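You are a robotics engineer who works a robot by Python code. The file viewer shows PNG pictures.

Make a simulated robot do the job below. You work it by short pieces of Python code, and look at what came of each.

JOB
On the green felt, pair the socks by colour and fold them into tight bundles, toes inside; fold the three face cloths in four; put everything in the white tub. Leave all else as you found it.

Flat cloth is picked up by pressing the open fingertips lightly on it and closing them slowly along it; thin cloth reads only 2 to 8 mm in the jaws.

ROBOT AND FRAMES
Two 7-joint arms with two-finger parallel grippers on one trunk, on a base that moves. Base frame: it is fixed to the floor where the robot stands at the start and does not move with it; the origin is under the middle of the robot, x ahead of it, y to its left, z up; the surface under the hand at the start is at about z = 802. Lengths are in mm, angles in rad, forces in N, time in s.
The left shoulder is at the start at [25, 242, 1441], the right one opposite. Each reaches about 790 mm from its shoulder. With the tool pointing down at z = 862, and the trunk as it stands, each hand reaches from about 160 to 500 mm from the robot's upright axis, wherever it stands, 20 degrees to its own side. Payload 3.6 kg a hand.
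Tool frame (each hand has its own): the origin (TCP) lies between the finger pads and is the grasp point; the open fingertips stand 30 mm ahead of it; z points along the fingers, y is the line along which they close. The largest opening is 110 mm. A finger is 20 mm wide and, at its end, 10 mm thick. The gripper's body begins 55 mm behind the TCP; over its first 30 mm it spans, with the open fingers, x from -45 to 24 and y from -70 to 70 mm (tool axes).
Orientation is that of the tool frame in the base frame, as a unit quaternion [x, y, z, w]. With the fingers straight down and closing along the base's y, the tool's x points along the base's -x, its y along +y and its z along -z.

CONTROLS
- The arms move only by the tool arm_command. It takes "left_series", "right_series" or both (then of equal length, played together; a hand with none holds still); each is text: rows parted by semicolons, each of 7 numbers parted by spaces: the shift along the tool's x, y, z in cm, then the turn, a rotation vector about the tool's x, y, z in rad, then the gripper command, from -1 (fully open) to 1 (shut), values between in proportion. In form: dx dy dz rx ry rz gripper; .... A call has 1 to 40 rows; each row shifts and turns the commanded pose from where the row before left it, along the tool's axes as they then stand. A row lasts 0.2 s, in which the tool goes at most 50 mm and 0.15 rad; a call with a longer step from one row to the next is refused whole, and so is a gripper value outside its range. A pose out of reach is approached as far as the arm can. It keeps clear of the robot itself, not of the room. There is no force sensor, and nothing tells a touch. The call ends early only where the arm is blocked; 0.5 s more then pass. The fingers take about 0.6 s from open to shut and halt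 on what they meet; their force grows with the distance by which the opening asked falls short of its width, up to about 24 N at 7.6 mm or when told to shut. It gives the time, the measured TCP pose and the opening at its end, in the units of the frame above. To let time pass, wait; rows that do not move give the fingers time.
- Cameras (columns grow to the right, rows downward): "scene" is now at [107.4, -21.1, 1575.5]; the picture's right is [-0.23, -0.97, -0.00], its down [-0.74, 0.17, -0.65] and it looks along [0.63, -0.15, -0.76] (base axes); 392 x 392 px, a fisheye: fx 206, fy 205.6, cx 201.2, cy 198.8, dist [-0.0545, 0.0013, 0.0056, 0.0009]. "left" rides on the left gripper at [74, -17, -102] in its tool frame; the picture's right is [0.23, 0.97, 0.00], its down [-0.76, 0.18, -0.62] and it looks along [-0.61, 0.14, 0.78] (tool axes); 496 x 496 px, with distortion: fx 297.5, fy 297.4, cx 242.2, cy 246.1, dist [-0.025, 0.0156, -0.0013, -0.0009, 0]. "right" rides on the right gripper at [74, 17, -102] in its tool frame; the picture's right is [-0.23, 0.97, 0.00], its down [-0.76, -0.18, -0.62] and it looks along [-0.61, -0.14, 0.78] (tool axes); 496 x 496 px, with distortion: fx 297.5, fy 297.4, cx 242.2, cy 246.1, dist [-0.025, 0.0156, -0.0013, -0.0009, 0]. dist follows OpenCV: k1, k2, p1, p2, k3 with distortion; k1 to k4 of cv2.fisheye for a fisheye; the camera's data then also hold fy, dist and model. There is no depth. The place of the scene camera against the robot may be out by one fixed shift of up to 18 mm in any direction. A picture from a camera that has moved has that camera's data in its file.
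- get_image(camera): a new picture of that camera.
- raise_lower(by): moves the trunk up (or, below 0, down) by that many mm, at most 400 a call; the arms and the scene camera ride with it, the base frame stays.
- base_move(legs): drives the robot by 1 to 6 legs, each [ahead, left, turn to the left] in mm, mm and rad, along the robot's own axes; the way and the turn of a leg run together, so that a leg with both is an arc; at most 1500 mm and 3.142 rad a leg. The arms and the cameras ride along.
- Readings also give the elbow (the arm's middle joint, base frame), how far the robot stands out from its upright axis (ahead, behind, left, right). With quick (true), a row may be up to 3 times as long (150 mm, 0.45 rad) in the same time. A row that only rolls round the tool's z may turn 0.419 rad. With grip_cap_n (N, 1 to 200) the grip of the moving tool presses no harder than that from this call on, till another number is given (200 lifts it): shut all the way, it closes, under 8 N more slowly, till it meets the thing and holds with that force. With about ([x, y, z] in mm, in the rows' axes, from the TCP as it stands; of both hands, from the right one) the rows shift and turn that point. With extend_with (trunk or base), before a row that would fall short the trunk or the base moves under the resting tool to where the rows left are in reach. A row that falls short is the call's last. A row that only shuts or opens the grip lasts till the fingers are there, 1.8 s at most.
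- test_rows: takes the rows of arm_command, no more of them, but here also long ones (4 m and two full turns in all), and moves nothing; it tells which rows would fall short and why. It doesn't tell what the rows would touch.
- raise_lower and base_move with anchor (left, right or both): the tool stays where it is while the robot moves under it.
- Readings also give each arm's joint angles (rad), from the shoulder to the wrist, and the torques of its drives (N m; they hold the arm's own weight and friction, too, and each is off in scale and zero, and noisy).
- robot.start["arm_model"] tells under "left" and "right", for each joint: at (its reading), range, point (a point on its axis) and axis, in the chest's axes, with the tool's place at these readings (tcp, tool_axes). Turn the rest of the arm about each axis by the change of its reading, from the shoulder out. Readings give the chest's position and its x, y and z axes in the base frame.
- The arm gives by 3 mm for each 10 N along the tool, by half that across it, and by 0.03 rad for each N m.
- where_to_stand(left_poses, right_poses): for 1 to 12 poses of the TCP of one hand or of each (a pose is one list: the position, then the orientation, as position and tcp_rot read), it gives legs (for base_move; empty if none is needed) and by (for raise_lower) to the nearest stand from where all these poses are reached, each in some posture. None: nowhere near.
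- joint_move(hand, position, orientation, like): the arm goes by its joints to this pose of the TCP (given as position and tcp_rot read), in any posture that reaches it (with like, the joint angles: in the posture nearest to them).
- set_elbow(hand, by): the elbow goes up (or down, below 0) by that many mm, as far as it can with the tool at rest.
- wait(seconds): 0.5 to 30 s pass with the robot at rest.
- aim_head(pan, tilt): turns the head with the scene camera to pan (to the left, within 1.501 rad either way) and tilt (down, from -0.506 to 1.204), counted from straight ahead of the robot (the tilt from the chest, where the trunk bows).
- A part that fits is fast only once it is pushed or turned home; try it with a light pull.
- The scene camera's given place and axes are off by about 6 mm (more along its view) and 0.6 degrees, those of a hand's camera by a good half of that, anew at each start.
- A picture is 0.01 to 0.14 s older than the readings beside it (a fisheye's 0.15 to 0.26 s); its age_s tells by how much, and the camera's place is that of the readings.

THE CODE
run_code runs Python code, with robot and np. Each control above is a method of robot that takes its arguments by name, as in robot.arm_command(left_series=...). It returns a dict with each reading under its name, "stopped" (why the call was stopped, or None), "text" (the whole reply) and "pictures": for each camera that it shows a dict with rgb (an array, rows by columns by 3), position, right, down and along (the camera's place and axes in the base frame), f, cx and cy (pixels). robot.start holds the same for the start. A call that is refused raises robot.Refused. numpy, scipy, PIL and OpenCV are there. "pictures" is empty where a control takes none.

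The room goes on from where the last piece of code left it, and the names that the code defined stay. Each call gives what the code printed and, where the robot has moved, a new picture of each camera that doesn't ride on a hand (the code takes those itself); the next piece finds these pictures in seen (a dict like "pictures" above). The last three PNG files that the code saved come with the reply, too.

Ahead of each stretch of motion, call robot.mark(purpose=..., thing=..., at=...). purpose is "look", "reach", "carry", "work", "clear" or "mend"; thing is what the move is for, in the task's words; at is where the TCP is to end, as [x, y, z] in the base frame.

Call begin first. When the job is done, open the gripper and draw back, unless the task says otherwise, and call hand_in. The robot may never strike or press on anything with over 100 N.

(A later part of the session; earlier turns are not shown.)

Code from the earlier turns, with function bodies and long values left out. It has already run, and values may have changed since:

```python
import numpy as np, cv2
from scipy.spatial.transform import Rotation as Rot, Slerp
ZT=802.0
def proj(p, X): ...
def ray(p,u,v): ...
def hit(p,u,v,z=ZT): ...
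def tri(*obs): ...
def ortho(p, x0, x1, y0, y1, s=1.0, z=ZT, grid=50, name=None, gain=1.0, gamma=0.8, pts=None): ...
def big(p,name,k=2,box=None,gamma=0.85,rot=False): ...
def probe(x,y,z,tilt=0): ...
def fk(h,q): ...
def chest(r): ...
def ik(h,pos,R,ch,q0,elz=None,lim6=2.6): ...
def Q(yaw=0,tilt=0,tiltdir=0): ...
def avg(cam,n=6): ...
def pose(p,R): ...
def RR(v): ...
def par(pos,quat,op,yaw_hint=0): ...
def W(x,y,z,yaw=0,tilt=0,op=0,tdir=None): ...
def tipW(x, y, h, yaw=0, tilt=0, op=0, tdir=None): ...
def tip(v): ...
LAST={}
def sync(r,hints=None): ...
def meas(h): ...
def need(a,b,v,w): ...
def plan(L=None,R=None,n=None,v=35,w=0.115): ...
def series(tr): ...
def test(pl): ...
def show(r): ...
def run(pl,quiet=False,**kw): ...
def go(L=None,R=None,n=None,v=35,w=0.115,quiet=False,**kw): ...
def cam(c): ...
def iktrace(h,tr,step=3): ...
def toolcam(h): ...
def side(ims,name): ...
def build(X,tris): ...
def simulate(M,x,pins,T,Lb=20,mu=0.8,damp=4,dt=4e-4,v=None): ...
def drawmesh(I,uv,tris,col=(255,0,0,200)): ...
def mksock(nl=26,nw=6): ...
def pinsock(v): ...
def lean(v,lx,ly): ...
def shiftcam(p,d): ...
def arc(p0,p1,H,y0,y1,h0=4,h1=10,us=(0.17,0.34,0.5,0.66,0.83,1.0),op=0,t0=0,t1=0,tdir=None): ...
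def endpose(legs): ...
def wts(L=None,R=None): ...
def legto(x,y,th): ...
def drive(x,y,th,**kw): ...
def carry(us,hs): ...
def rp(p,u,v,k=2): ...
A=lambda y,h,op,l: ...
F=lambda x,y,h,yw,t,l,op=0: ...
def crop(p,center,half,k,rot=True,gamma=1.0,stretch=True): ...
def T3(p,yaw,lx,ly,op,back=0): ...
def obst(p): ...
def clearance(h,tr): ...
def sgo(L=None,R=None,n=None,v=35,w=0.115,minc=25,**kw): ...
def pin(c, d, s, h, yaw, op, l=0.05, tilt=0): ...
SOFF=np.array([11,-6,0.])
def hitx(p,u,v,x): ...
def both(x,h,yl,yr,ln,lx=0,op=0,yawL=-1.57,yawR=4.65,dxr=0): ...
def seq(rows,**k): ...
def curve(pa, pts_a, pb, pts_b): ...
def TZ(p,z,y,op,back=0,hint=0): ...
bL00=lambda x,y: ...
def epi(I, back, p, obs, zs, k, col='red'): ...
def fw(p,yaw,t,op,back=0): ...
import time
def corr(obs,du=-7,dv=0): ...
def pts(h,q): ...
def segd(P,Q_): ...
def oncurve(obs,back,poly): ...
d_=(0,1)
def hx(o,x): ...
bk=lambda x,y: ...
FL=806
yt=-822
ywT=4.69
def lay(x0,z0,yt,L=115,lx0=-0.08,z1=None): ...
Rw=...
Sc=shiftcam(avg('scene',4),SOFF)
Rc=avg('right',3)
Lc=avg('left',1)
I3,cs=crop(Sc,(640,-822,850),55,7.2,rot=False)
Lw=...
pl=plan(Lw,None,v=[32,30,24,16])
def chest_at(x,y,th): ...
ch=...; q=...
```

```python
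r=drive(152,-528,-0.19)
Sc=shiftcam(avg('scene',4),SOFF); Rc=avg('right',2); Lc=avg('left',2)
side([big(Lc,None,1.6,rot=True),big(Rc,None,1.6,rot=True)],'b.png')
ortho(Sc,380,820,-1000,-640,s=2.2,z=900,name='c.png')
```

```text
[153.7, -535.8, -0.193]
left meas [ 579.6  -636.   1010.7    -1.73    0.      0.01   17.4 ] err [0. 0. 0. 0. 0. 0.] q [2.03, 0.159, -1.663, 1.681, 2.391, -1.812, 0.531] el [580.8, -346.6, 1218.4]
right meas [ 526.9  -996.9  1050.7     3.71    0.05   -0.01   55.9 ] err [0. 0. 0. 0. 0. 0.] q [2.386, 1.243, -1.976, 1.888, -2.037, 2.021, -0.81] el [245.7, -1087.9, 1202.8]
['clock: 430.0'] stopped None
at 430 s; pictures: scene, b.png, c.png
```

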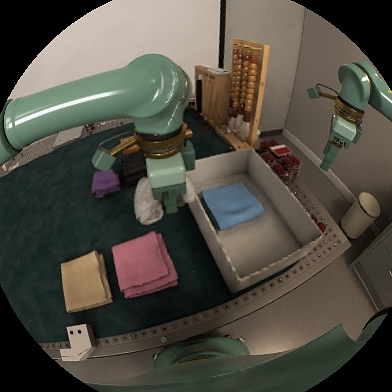

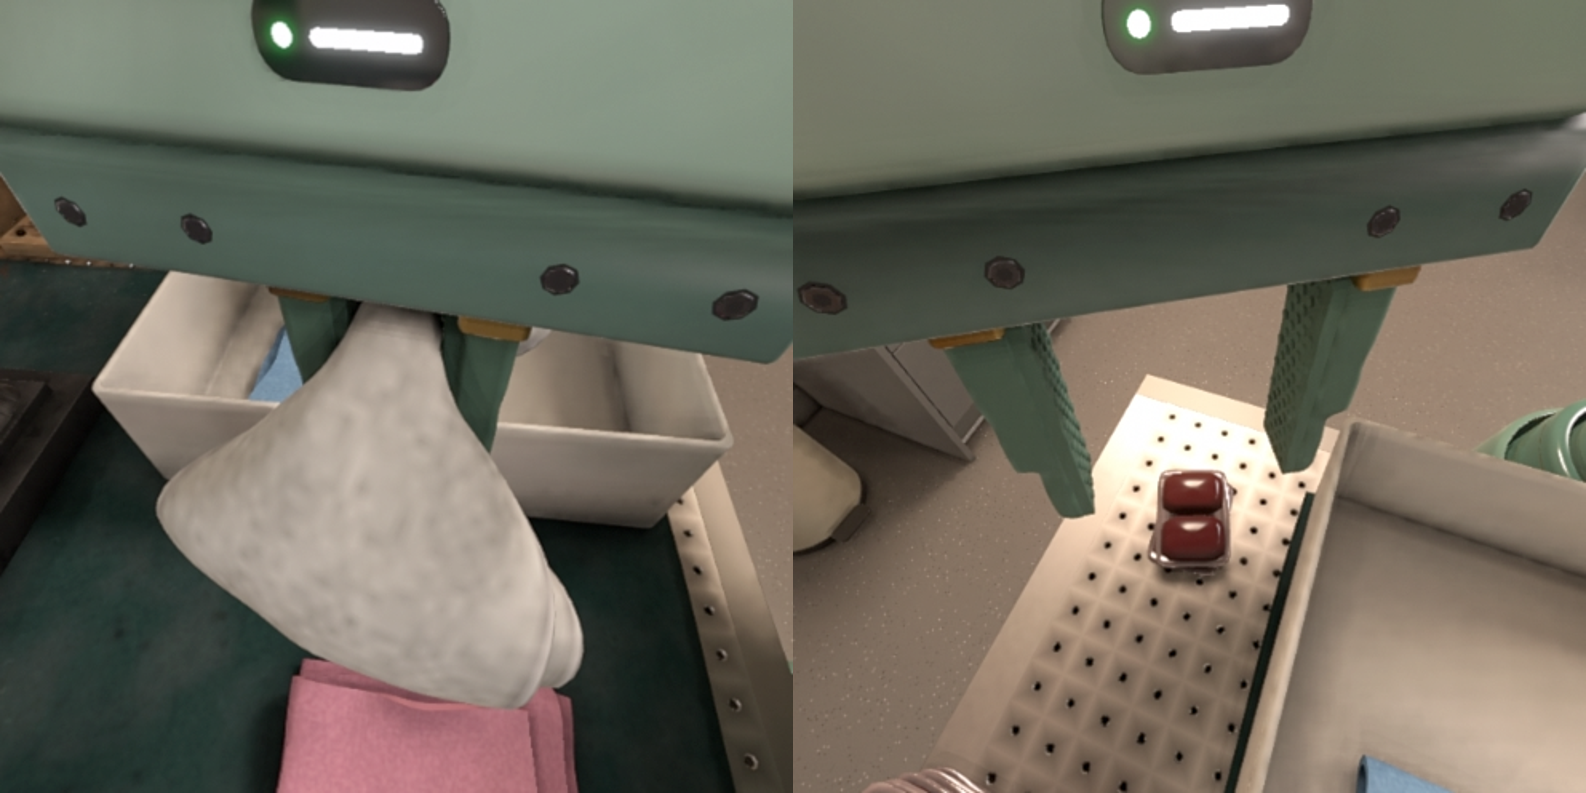

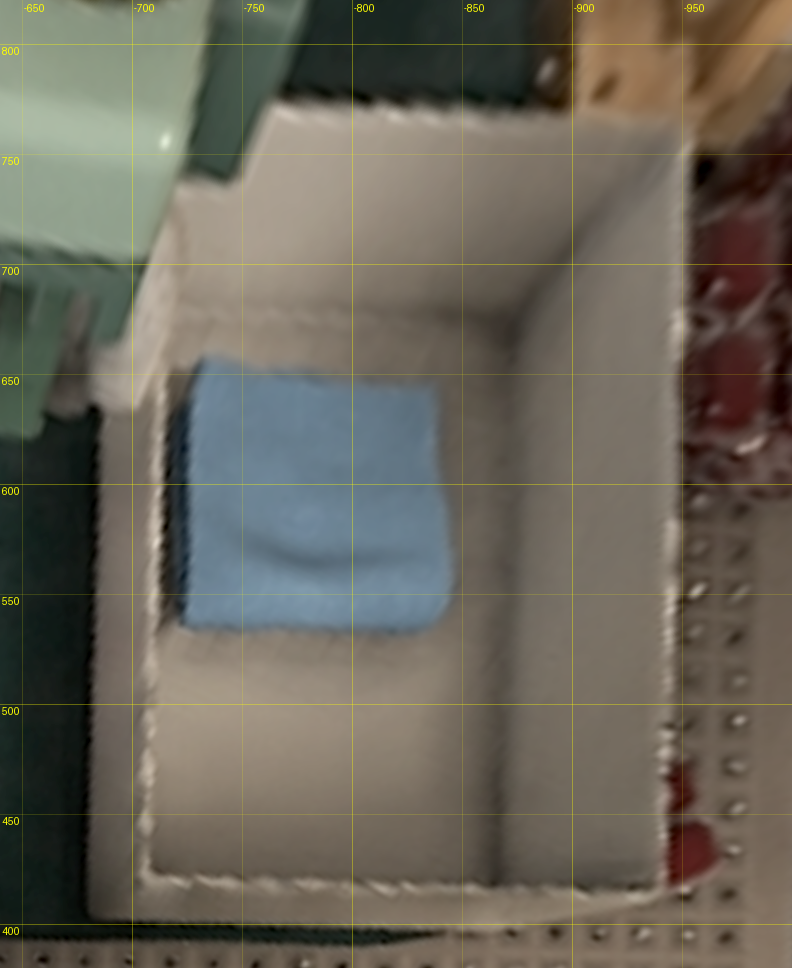

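```python
print(hit(*rp(Lc,727,441,1.6),899),hit(*rp(Lc,97,387,1.6),899))
robot.mark(purpose='carry',thing='white sock bundle, into the tub',at=[498,-778,850])
Lw=[T3((535,-725,975),-1.64,0,-0.08,0),T3((500,-777,940),-1.59,0,-0.12,0),T3((498,-780,875),-1.59,0,-0.12,0),T3((498,-780,818),-1.59,0,-0.1,0)]
r=sgo(L=Lw,v=[32,28,24,16])
Lc=avg('left',2); Sc=shiftcam(avg('scene',3),SOFF)
I3,cs=crop(Sc,(500,-790,850),55,7.2,rot=False); side([big(Lc,None,1.6,rot=True),I3],'a.png')
```

```text
[ 414.43 -711.93  899.  ] [ 768.98 -725.03  899.  ]
14 rows: every row is in reach
left arm clearance (72, 14, array([ 498., -758., 1037.]))
left meas [ 497.4  -776.7   849.8    -1.59    0.     -0.11   17.4 ] err [-0.6   0.3   1.95 -0.    0.   -0.01] q [1.703, -0.297, -1.838, 1.354, 1.944, -1.436, 0.677] el [544.3, -480.3, 1111.4]
right meas [ 527.   -996.7  1050.7     3.71    0.05   -0.01   55.9 ] err [0.1 0.2 0.  0.  0.  0. ] q [2.386, 1.243, -1.976, 1.888, -2.037, 2.021, -0.81] el [245.7, -1087.9, 1202.8]
['clock: 433.8', "left joints allow a turn about the tool's z of: [3.665, -2.443]"] stopped None
at 434 s; pictures: scene, a.png
```

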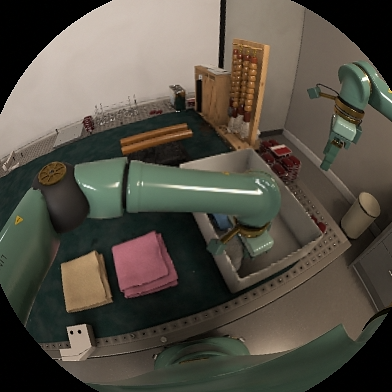

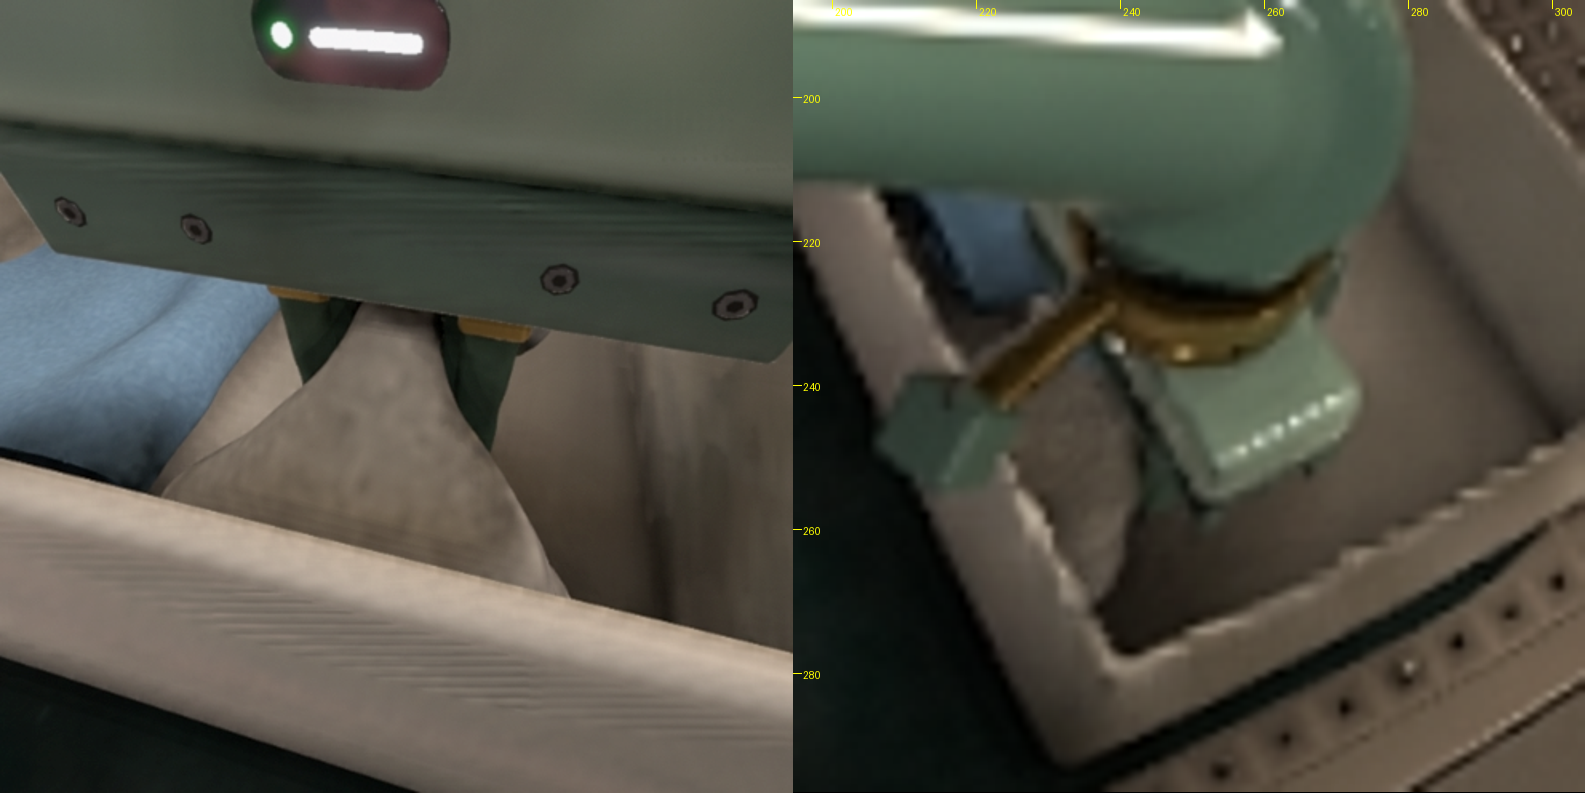

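```python
robot.mark(purpose='clear',thing='white sock bundle',at=[610,-400,1040])
Lw=[T3((499,-780,815),-1.59,0,-0.08,60),T3((499,-780,818),-1.59,0,-0.08,106),T3((499,-778,880),-1.59,0,-0.1,106),T3((505,-750,960),-1.59,0,-0.1,106)]
r=sgo(L=Lw,v=[10,10,22,28],n=[2,2,None,None],grip_cap_n=200)
Lc=avg('left',2)
r=sgo(L=[T3((560,-600,1000),-1.65,0.03,-0.05,106),T3((610,-400,1010),-1.75,0.05,0,106)],v=40)
Sc=shiftcam(avg('scene',5),SOFF)
I3,cs=crop(Sc,(520,-800,830),45,8.8,rot=False); side([big(Lc,None,1.6,rot=True),I3],'a.png')
```

```text
11 rows: every row is in reach
left arm clearance (69, 2, array([ 499., -762., 1034.]))
left meas [ 504.3  -748.4   992.1    -1.59    0.     -0.1   105.8 ] err [-0.7  -1.4   2.25 -0.    0.   -0.  ] q [1.997, -0.164, -1.649, 1.529, 2.262, -1.635, 0.763] el [560.0, -442.8, 1206.0]
right meas [ 526.9  -996.7  1050.6     3.71    0.05   -0.01   55.9 ] err [ 0.   0.2 -0.1  0.   0.   0. ] q [2.386, 1.243, -1.976, 1.888, -2.037, 2.021, -0.81] el [245.7, -1087.9, 1202.8]
['clock: 436.7', "left joints allow a turn about the tool's z of: [4.363, -2.793]"] stopped None
11 rows: every row is in reach
left arm clearance (214, 0, array([ 505., -728., 1179.]))
left meas [ 610.   -399.   1040.9    -1.75    0.05   -0.    105.8 ] err [ 1.5   1.    0.94  0.    0.   -0.  ] q [2.122, 0.927, -1.66, 2.135, 2.452, -1.965, 0.29] el [519.5, -121.2, 1208.4]
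right meas [ 526.9  -996.5  1050.8     3.71    0.05   -0.01   55.9 ] err [0.  0.4 0.1 0.  0.  0. ] q [2.386, 1.243, -1.976, 1.888, -2.037, 2.021, -0.81] el [245.7, -1087.9, 1202.8]
['clock: 439.4', "left joints allow a turn about the tool's z of: [3.84, -3.316]"] stopped None
at 439 s; pictures: scene, a.png
```

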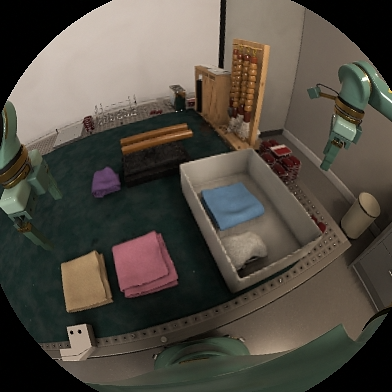

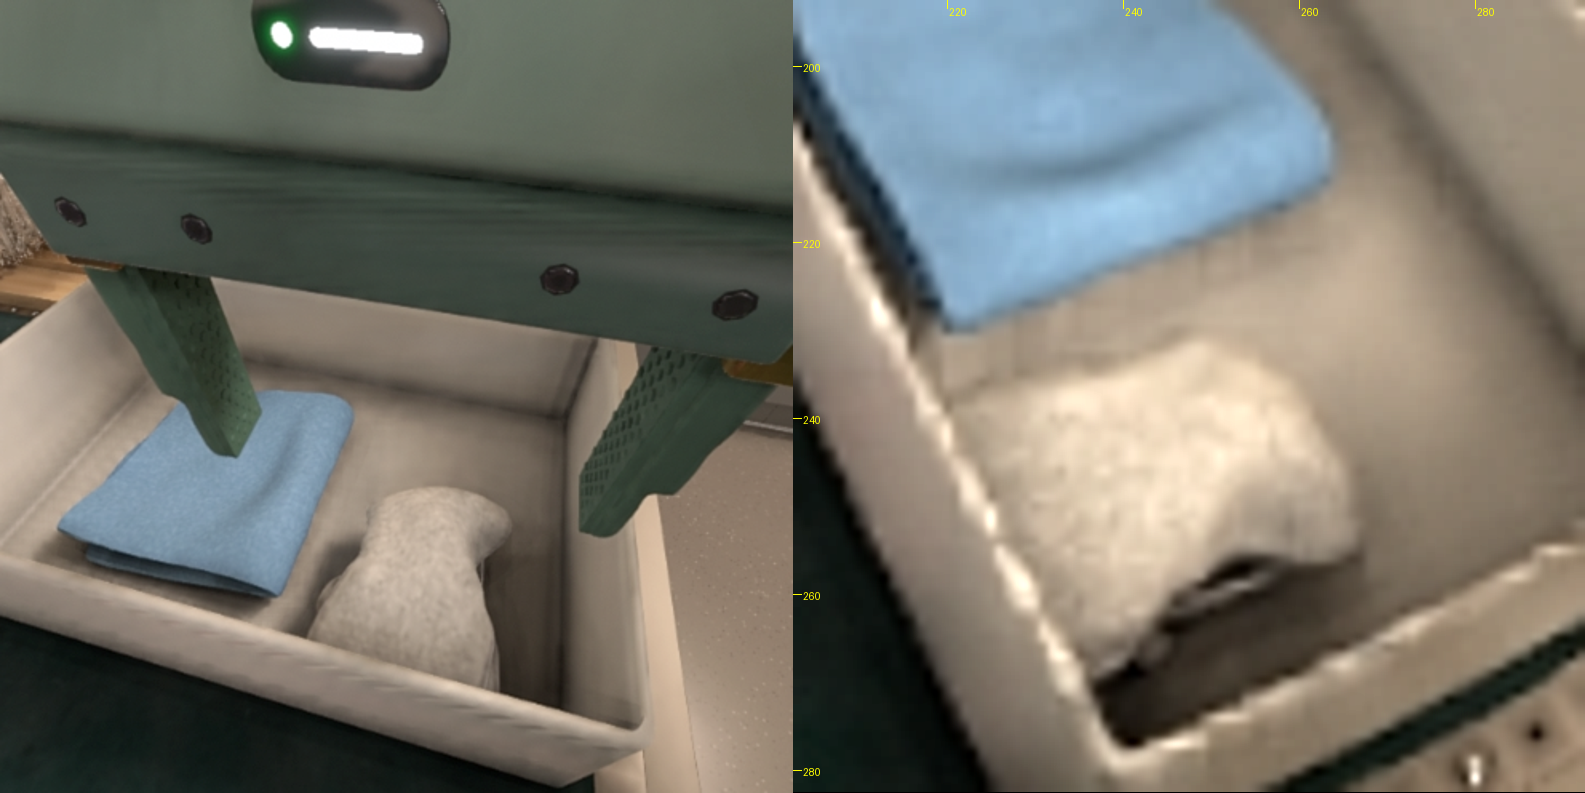

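```python
robot.mark(purpose='reach',thing='pink face cloth (folded, at its closed fold)',at=[566,-480,840])
r=drive(163,-445,0.1)
Sc=shiftcam(avg('scene',5),SOFF); Rc=avg('right',3); Lc=avg('left',2)
side([big(Lc,None,1.6,rot=True),big(Rc,None,1.6,rot=True)],'b.png')
ortho(Sc,400,1000,-980,-250,s=1.7,z=812,name='c.png')
```

```text
[161.4, -443.3, 0.106]
left meas [ 561.4  -181.7  1041.3    -1.45    0.05    0.01  105.8 ] err [0. 0. 0. 0. 0. 0.] q [2.124, 0.925, -1.662, 2.135, 2.454, -1.969, 0.293] el [394.2, 59.0, 1211.7]
right meas [ 654.5  -776.3  1051.9     4.      0.05    0.     55.9 ] err [0. 0. 0. 0. 0. 0.] q [2.386, 1.243, -1.976, 1.888, -2.037, 2.021, -0.81] el [410.2, -947.7, 1200.0]
['clock: 441.0'] stopped None
at 441 s; pictures: scene, b.png, c.png
```

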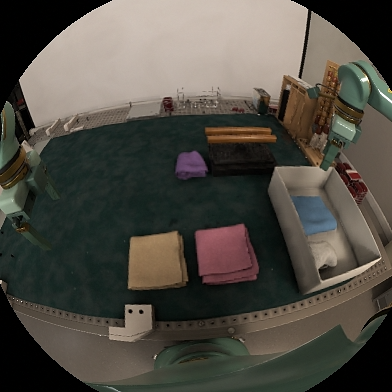

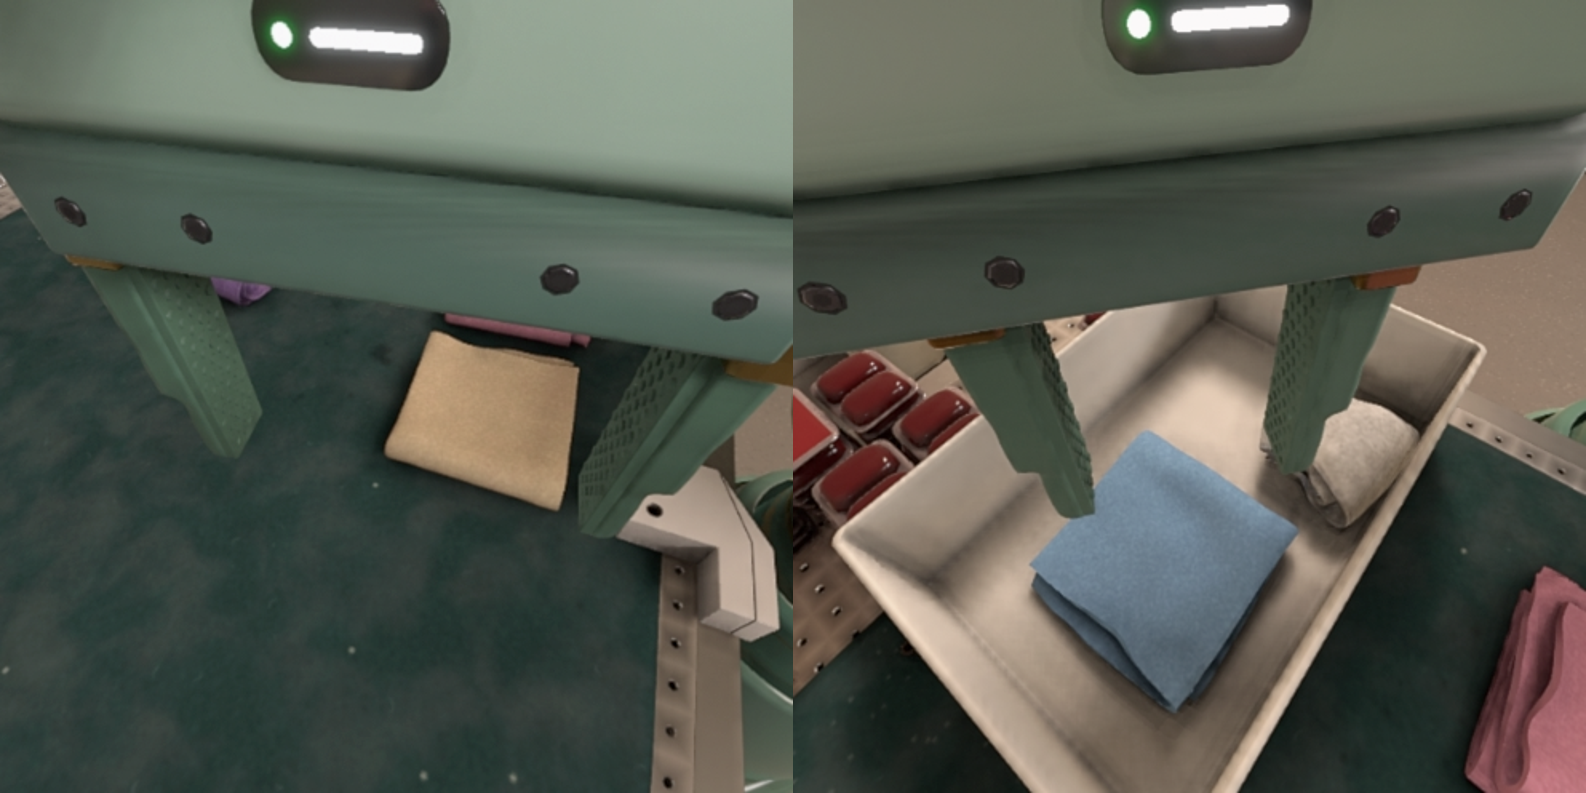

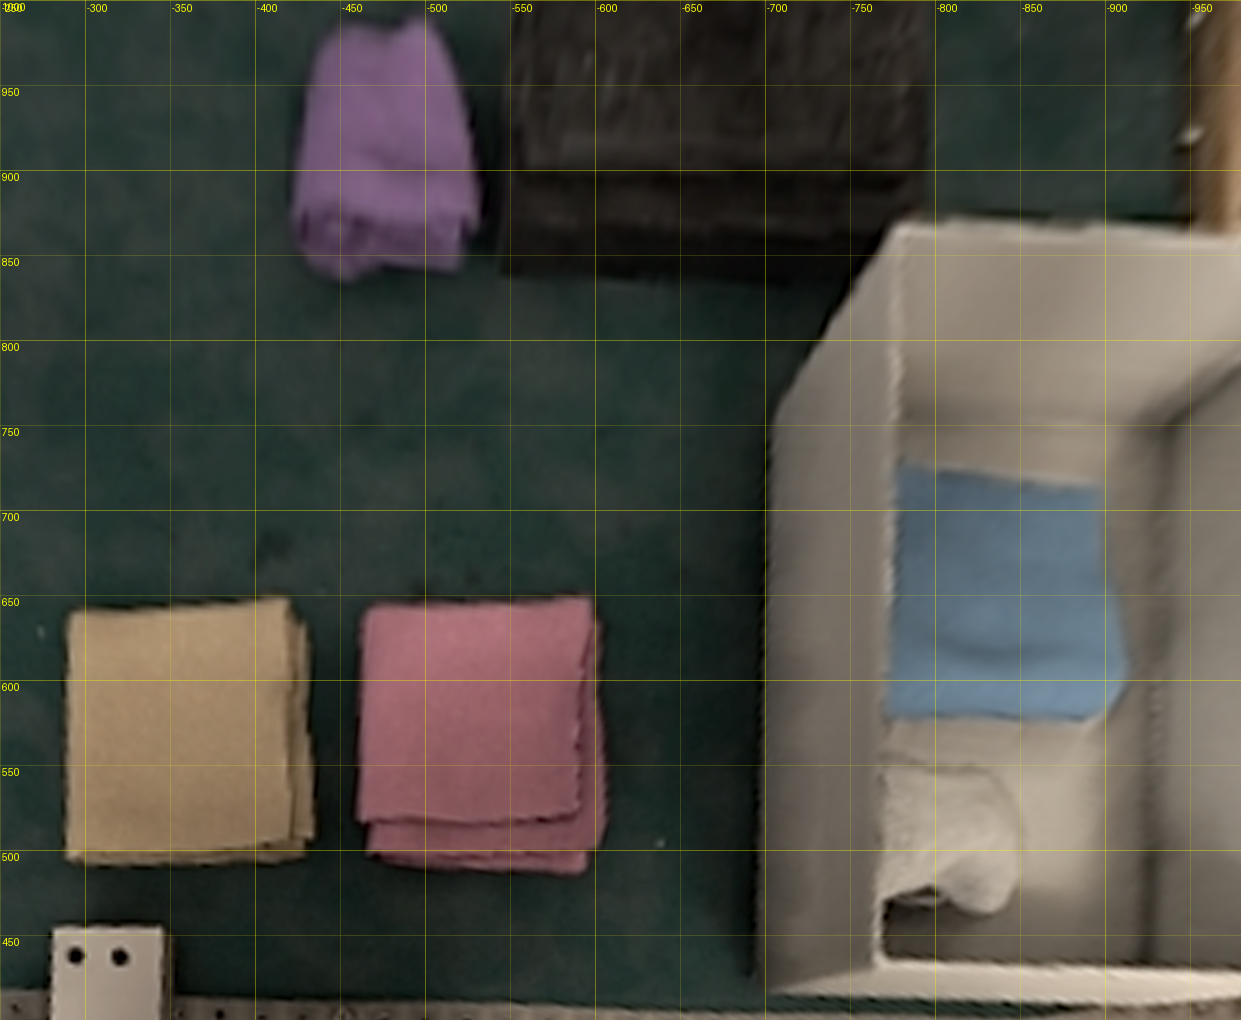

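```python
print([hit(*rp(Lc,*q,1.6),810).round(1) for q in [(388,453),(470,481),(558,508)]])
Et=np.array([567.,-291.])
robot.mark(purpose='reach',thing='tan face cloth (folded, at its closed fold)',at=[567,-306,838])
Rw=[T3((615,-560,985),3.55,0.03,-0.03,55),T3((572,-350,895),3.17,0,-0.12,54),pin(Et,d_,20,45,3.14,54,l=0.15)]
Lw=[T3((530,-80,1015),-1.45,0.05,0,106),T3((510,-20,1020),-1.45,0.05,0,106),T3((505,-10,1020),-1.45,0.05,0,106)]
r=sgo(L=Lw,R=Rw,v=[42,38,22])
Rc=avg('right',3)
side([big(Rc,None,1.6,rot=True),ortho(Rc,470,670,-430,-230,s=4,z=812,grid=10)],'a.png')
```

```text
[array([ 632.6, -300. ,  810. ]), array([ 561.9, -295.9,  810. ]), array([ 493.9, -294.4,  810. ])]
16 rows: every row is in reach
left arm clearance (269, 2, array([ 307.,  -26., 1174.]))
right arm clearance (160, 16, array([ 567., -278., 1065.]))
left meas [ 503.6   -11.6  1050.6    -1.45    0.05    0.01  105.8 ] err [ 0.1  -1.6   0.64 -0.   -0.    0.01] q [2.162, 1.464, -1.621, 2.135, 2.578, -2.258, -0.051] el [249.3, 119.5, 1160.7]
right meas [ 565.5  -308.5   878.3     3.14    0.     -0.15   55.3 ] err [-1.5  -1.98  1.64  0.    0.   -0.  ] q [1.763, -0.164, -1.794, 1.414, -2.089, 1.812, 1.11] el [565.0, -561.5, 1127.8]
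['clock: 444.8', "left joints allow a turn about the tool's z of: [2.967, -3.142]", "right joints allow a turn about the tool's z of: [2.269, -4.189]"] stopped None
at 445 s; pictures: scene, a.png
```

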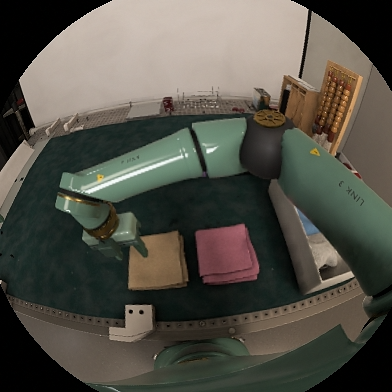

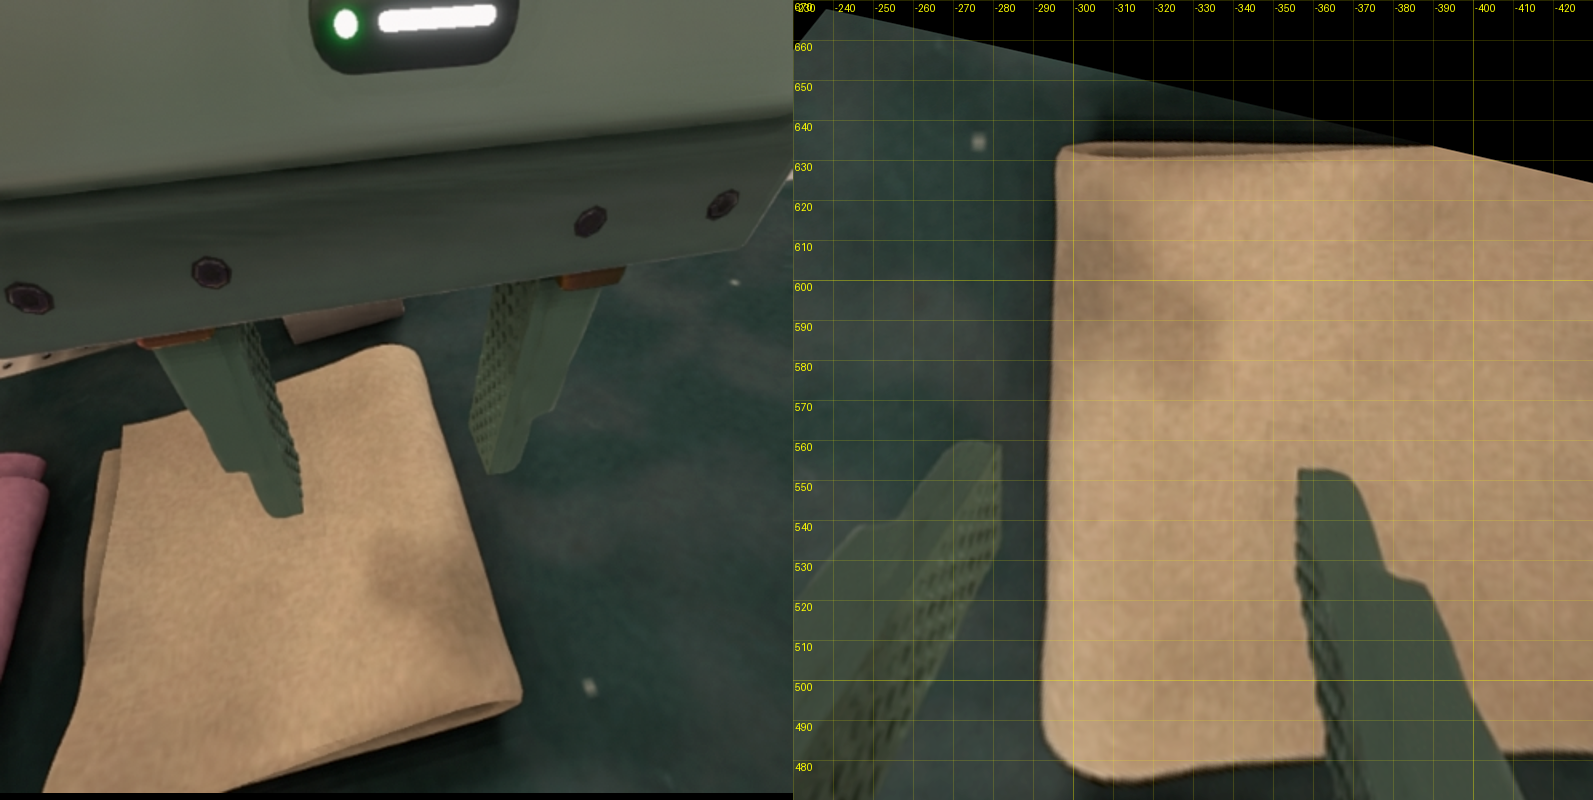

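```python
Et=np.array([566.,-289.5])
r=sgo(R=[pin(Et,d_,20,26,3.14,54,l=0.15),pin(Et,d_,20,5.5,3.14,54,l=0.15)],v=[15,11])
r=sgo(R=[pin(Et,d_,37,6.5,3.14,0,l=0.15)],n=[5])
if LAST['right_opening']>10:
    robot.mark(purpose='carry',thing='tan face cloth (folded), into the tub',at=[600,-822,870])
    Rw=[T3((566,-336,ZT+50),3.14,0,-0.13,0),T3((572,-380,ZT+130),3.3,0,-0.05,0),T3((620,-540,ZT+225),3.9,0.02,0,0),T3((680,-730,ZT+238),4.5,-0.04,0,0),T3((700,-820,ZT+215),ywT,-0.08,0,0)]
    r=sgo(R=Rw,v=[15,24,32,32,22]); time.sleep(1)
Sc=shiftcam(avg('scene',4),SOFF); Rc=avg('right',3)
I3,cs=crop(Sc,(680,-822,930),55,7.2,rot=False); side([big(Rc,None,1.6,rot=True),I3],'b.png')
```

```text
4 rows: every row is in reach
right arm clearance (120, 4, array([ 566., -277., 1025.]))
left meas [ 503.6   -11.5  1050.6    -1.45    0.05    0.01  105.8 ] err [ 0.1  -1.5   0.64 -0.   -0.    0.01] q [2.162, 1.464, -1.621, 2.135, 2.578, -2.258, -0.051] el [249.3, 119.5, 1160.7]
right meas [ 566.5  -306.9   840.8     3.14    0.     -0.15   55.  ] err [ 0.5  -1.88  3.64  0.    0.   -0.  ] q [1.686, -0.185, -1.841, 1.367, -2.122, 1.751, 1.127] el [565.7, -556.7, 1102.7]
['clock: 446.0', "right joints allow a turn about the tool's z of: [2.269, -4.189]"] stopped None
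5 rows: every row is in reach
right arm clearance (120, 0, array([ 566., -277., 1025.]))
left meas [ 503.1   -11.3  1050.5    -1.45    0.05    0.01  105.8 ] err [-0.4  -1.3   0.54 -0.   -0.    0.01] q [2.161, 1.464, -1.621, 2.135, 2.578, -2.258, -0.051] el [249.3, 119.5, 1160.7]
right meas [ 565.1  -323.2   844.5     3.14   -0.     -0.15   15.4 ] err [-0.9  -1.18  6.34 -0.   -0.    0.  ] q [1.696, -0.126, -1.838, 1.45, -2.129, 1.745, 1.157] el [570.2, -571.0, 1110.5]
['clock: 447.6', "right joints allow a turn about the tool's z of: [2.094, -4.189]"] stopped None
26 rows: every row is in reach
right arm clearance (121, 0, array([ 566., -294., 1026.]))
left meas [ 503.7   -12.   1050.7    -1.45    0.05    0.01  105.8 ] err [ 0.2  -2.    0.74 -0.   -0.    0.01] q [2.162, 1.464, -1.621, 2.135, 2.578, -2.258, -0.051] el [249.3, 119.5, 1160.7]
right meas [ 701.5  -821.3  1047.2     4.69   -0.08    0.01   13.2 ] err [-0.9  -1.3   0.3  -0.   -0.    0.01] q [2.381, 1.089, -2.117, 1.506, -1.958, 2.058, -1.789] el [446.9, -922.6, 1220.2]
['clock: 453.3', "right joints allow a turn about the tool's z of: [5.236, -1.222]"] stopped None
at 453 s; pictures: scene, b.png
```

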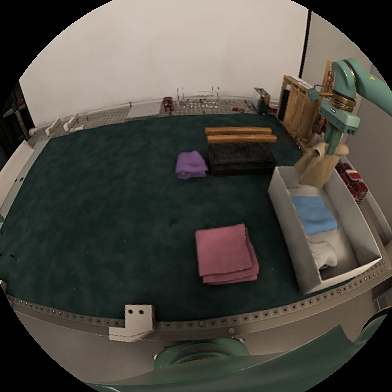

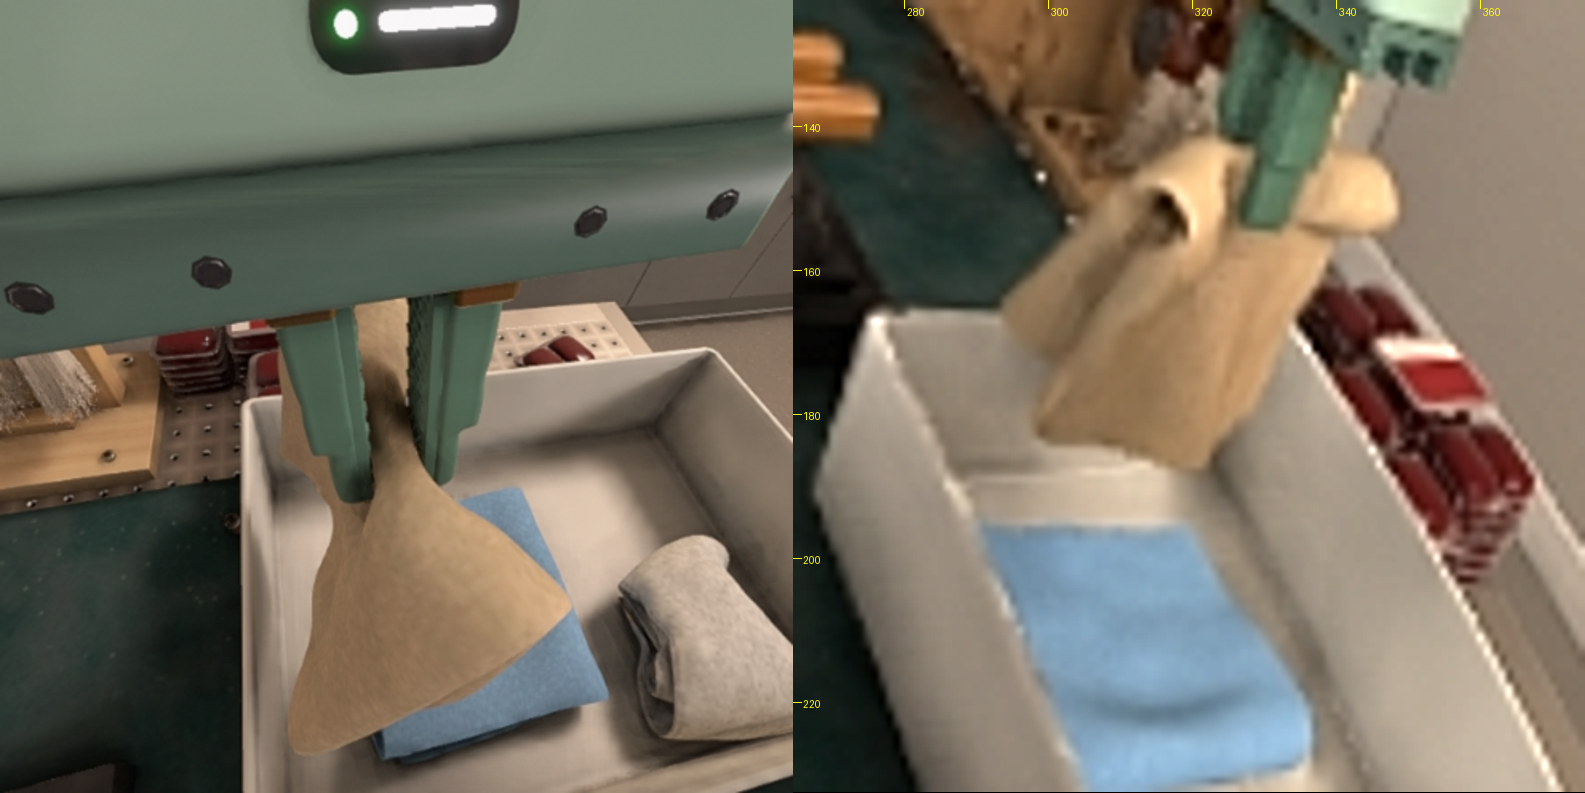

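```python
print('far rim',hit(*corr(rp(Rc,244,600,1.6),-5),900),'blue',[hit(*corr(rp(Rc,*q,1.6),-5),818).round() for q in [(385,757),(607,697),(521,487)]])
print('flare',tri(corr(rp(Rc,297,750,1.6),-5),cs(1003-793,310)), 'hem',hit(*cs(1195-793,468),905),hit(*cs(1035-793,432),915))
Rw=lay(708,820,-822)[1:]
Rw[-1]=T3((616,-822,846),ywT,0.4,0,0)
r=sgo(R=Rw,v=[22,20,20,16])
Sc=shiftcam(avg('scene',4),SOFF); Rc=avg('right',3)
I3,cs=crop(Sc,(640,-822,850),55,7.2,rot=False); side([big(Rc,None,1.6,rot=True),I3],'b.png')
```

```text
far rim [ 767.43 -833.35  900.  ] blue [array([ 709., -758.,  818.]), array([ 569., -753.,  818.]), array([ 562., -901.,  818.])]
flare (array([ 748.34, -765.21,  920.16]), [0.3590176636607054, 0.3590176636608312]) hem [ 669.45 -827.73  905.  ] [ 685.84 -750.54  915.  ]
13 rows: every row is in reach
right arm clearance (84, 13, array([ 530., -822., 1049.]))
left meas [ 503.7   -11.9  1050.6    -1.45    0.05    0.01  105.8 ] err [ 0.2  -1.9   0.64 -0.   -0.    0.01] q [2.162, 1.464, -1.621, 2.135, 2.578, -2.258, -0.051] el [249.3, 119.5, 1160.7]
right meas [ 603.8  -823.3   872.8     4.69    0.4     0.     12.8 ] err [-0.52 -1.3  -0.83 -0.   -0.    0.  ] q [2.002, 1.682, -2.119, 2.257, -2.428, 1.239, -1.072] el [301.1, -987.8, 1119.4]
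['clock: 457.0', "right joints allow a turn about the tool's z of: [4.189, -1.92]"] stopped None
at 457 s; pictures: scene, b.png
```

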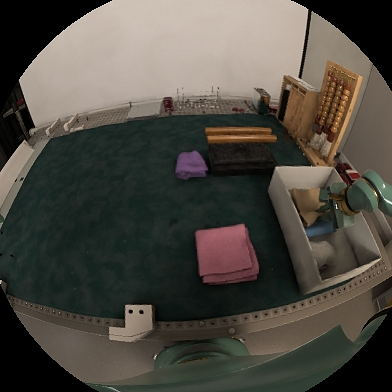

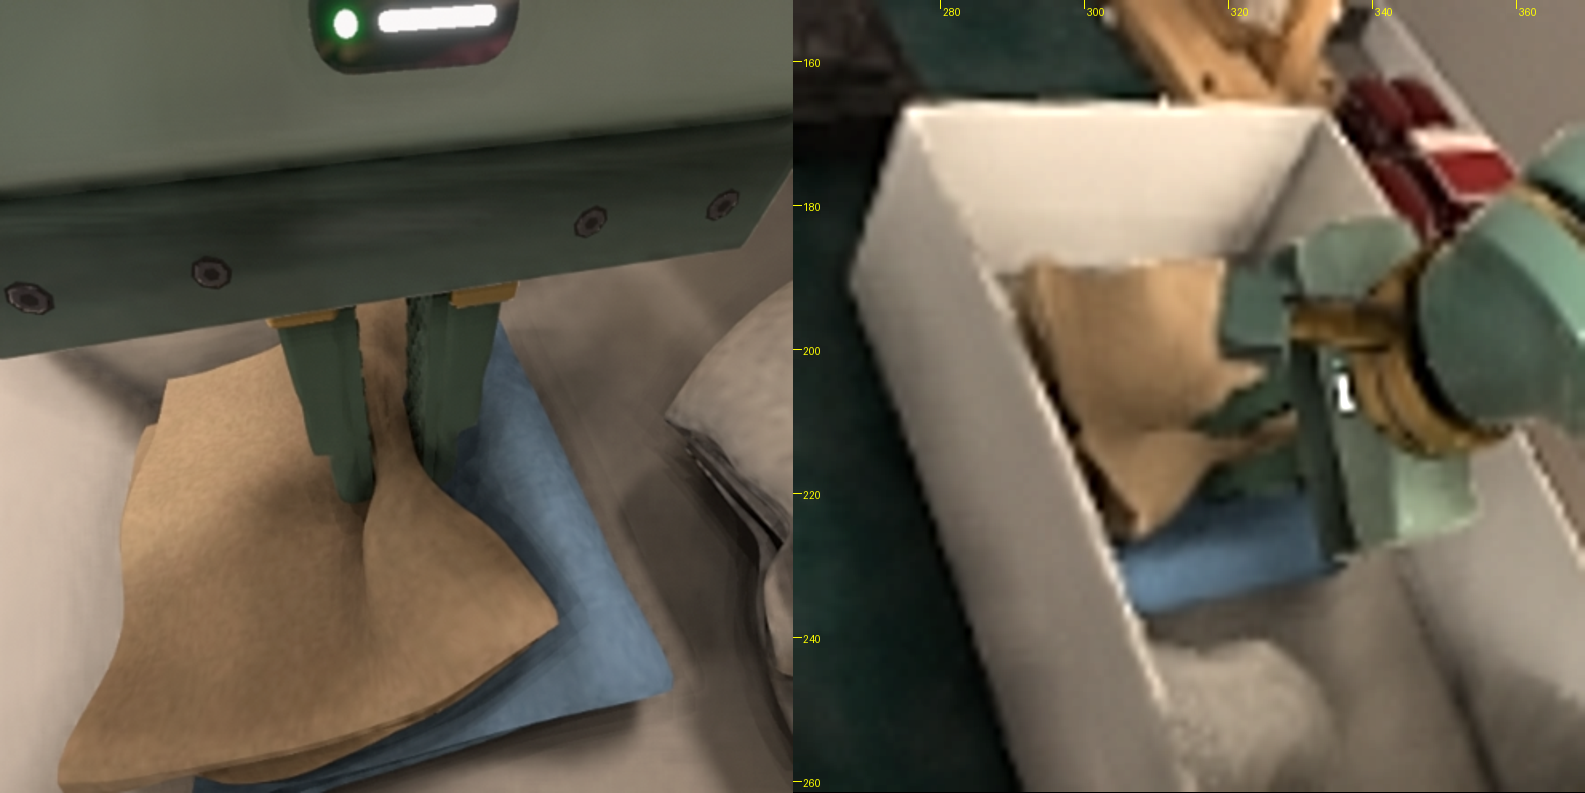

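```python
robot.mark(purpose='clear',thing='tan face cloth',at=[600,-795,990])
Rw=[T3((599,-822,850),ywT,0.38,0,52),T3((593,-822,885),ywT,0.3,0,54),T3((600,-795,962),4.45,0.15,0,54)]
r=sgo(R=Rw,v=[10,18,30],n=[3,2,None])
Rt=avg('right',2)
Ep=np.array([573.,-462.])
robot.mark(purpose='reach',thing='pink face cloth (folded, at its closed fold)',at=[573,-478,840])
r=sgo(R=[T3((588,-640,955),3.75,0.05,-0.05,54),T3((575,-510,890),3.2,0,-0.13,54),pin(Ep,d_,20,48,3.14,54,l=0.17)],v=[35,35,20])
Rc=avg('right',3); Sc=shiftcam(avg('scene',4),SOFF)
I3,cs=crop(Sc,(640,-822,850),55,7.2,rot=False); side([big(Rt,None,1.6,rot=True),I3],'b.png')
side([big(Rc,None,1.6,rot=True),ortho(Rc,470,670,-610,-410,s=4,z=814,grid=10)],'a.png')
```

```text
8 rows: every row is in reach
right arm clearance (84, 0, array([ 530., -822., 1049.]))
left meas [ 502.4   -11.8  1050.9    -1.45    0.05    0.01  105.8 ] err [-1.1  -1.8   0.94 -0.   -0.    0.01] q [2.162, 1.464, -1.621, 2.135, 2.578, -2.258, -0.051] el [249.3, 119.5, 1160.7]
right meas [ 595.7  -795.5   991.      4.45    0.15    0.     53.9 ] err [ 0.18 -0.5  -0.66  0.    0.    0.  ] q [2.094, 1.539, -1.751, 2.217, -2.194, 1.916, -1.145] el [344.9, -978.4, 1142.1]
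['clock: 459.2', "right joints allow a turn about the tool's z of: [4.014, -1.745]"] stopped None
15 rows: every row is in reach
right arm clearance (125, 15, array([ 577., -675., 1090.]))
left meas [ 502.6   -11.4  1050.7    -1.45    0.05    0.01  105.8 ] err [-0.9  -1.4   0.74 -0.   -0.    0.01] q [2.161, 1.464, -1.621, 2.135, 2.574, -2.257, -0.052] el [249.3, 119.5, 1160.7]
right meas [ 572.2  -479.5   880.2     3.14    0.     -0.17   53.9 ] err [-0.8  -2.58  0.63 -0.    0.    0.  ] q [1.71, 0.387, -1.744, 1.974, -2.295, 1.923, 1.082] el [580.1, -733.2, 1117.1]
['clock: 462.7', "right joints allow a turn about the tool's z of: [2.269, -4.189]"] stopped None
at 463 s; pictures: scene, b.png, a.png
```

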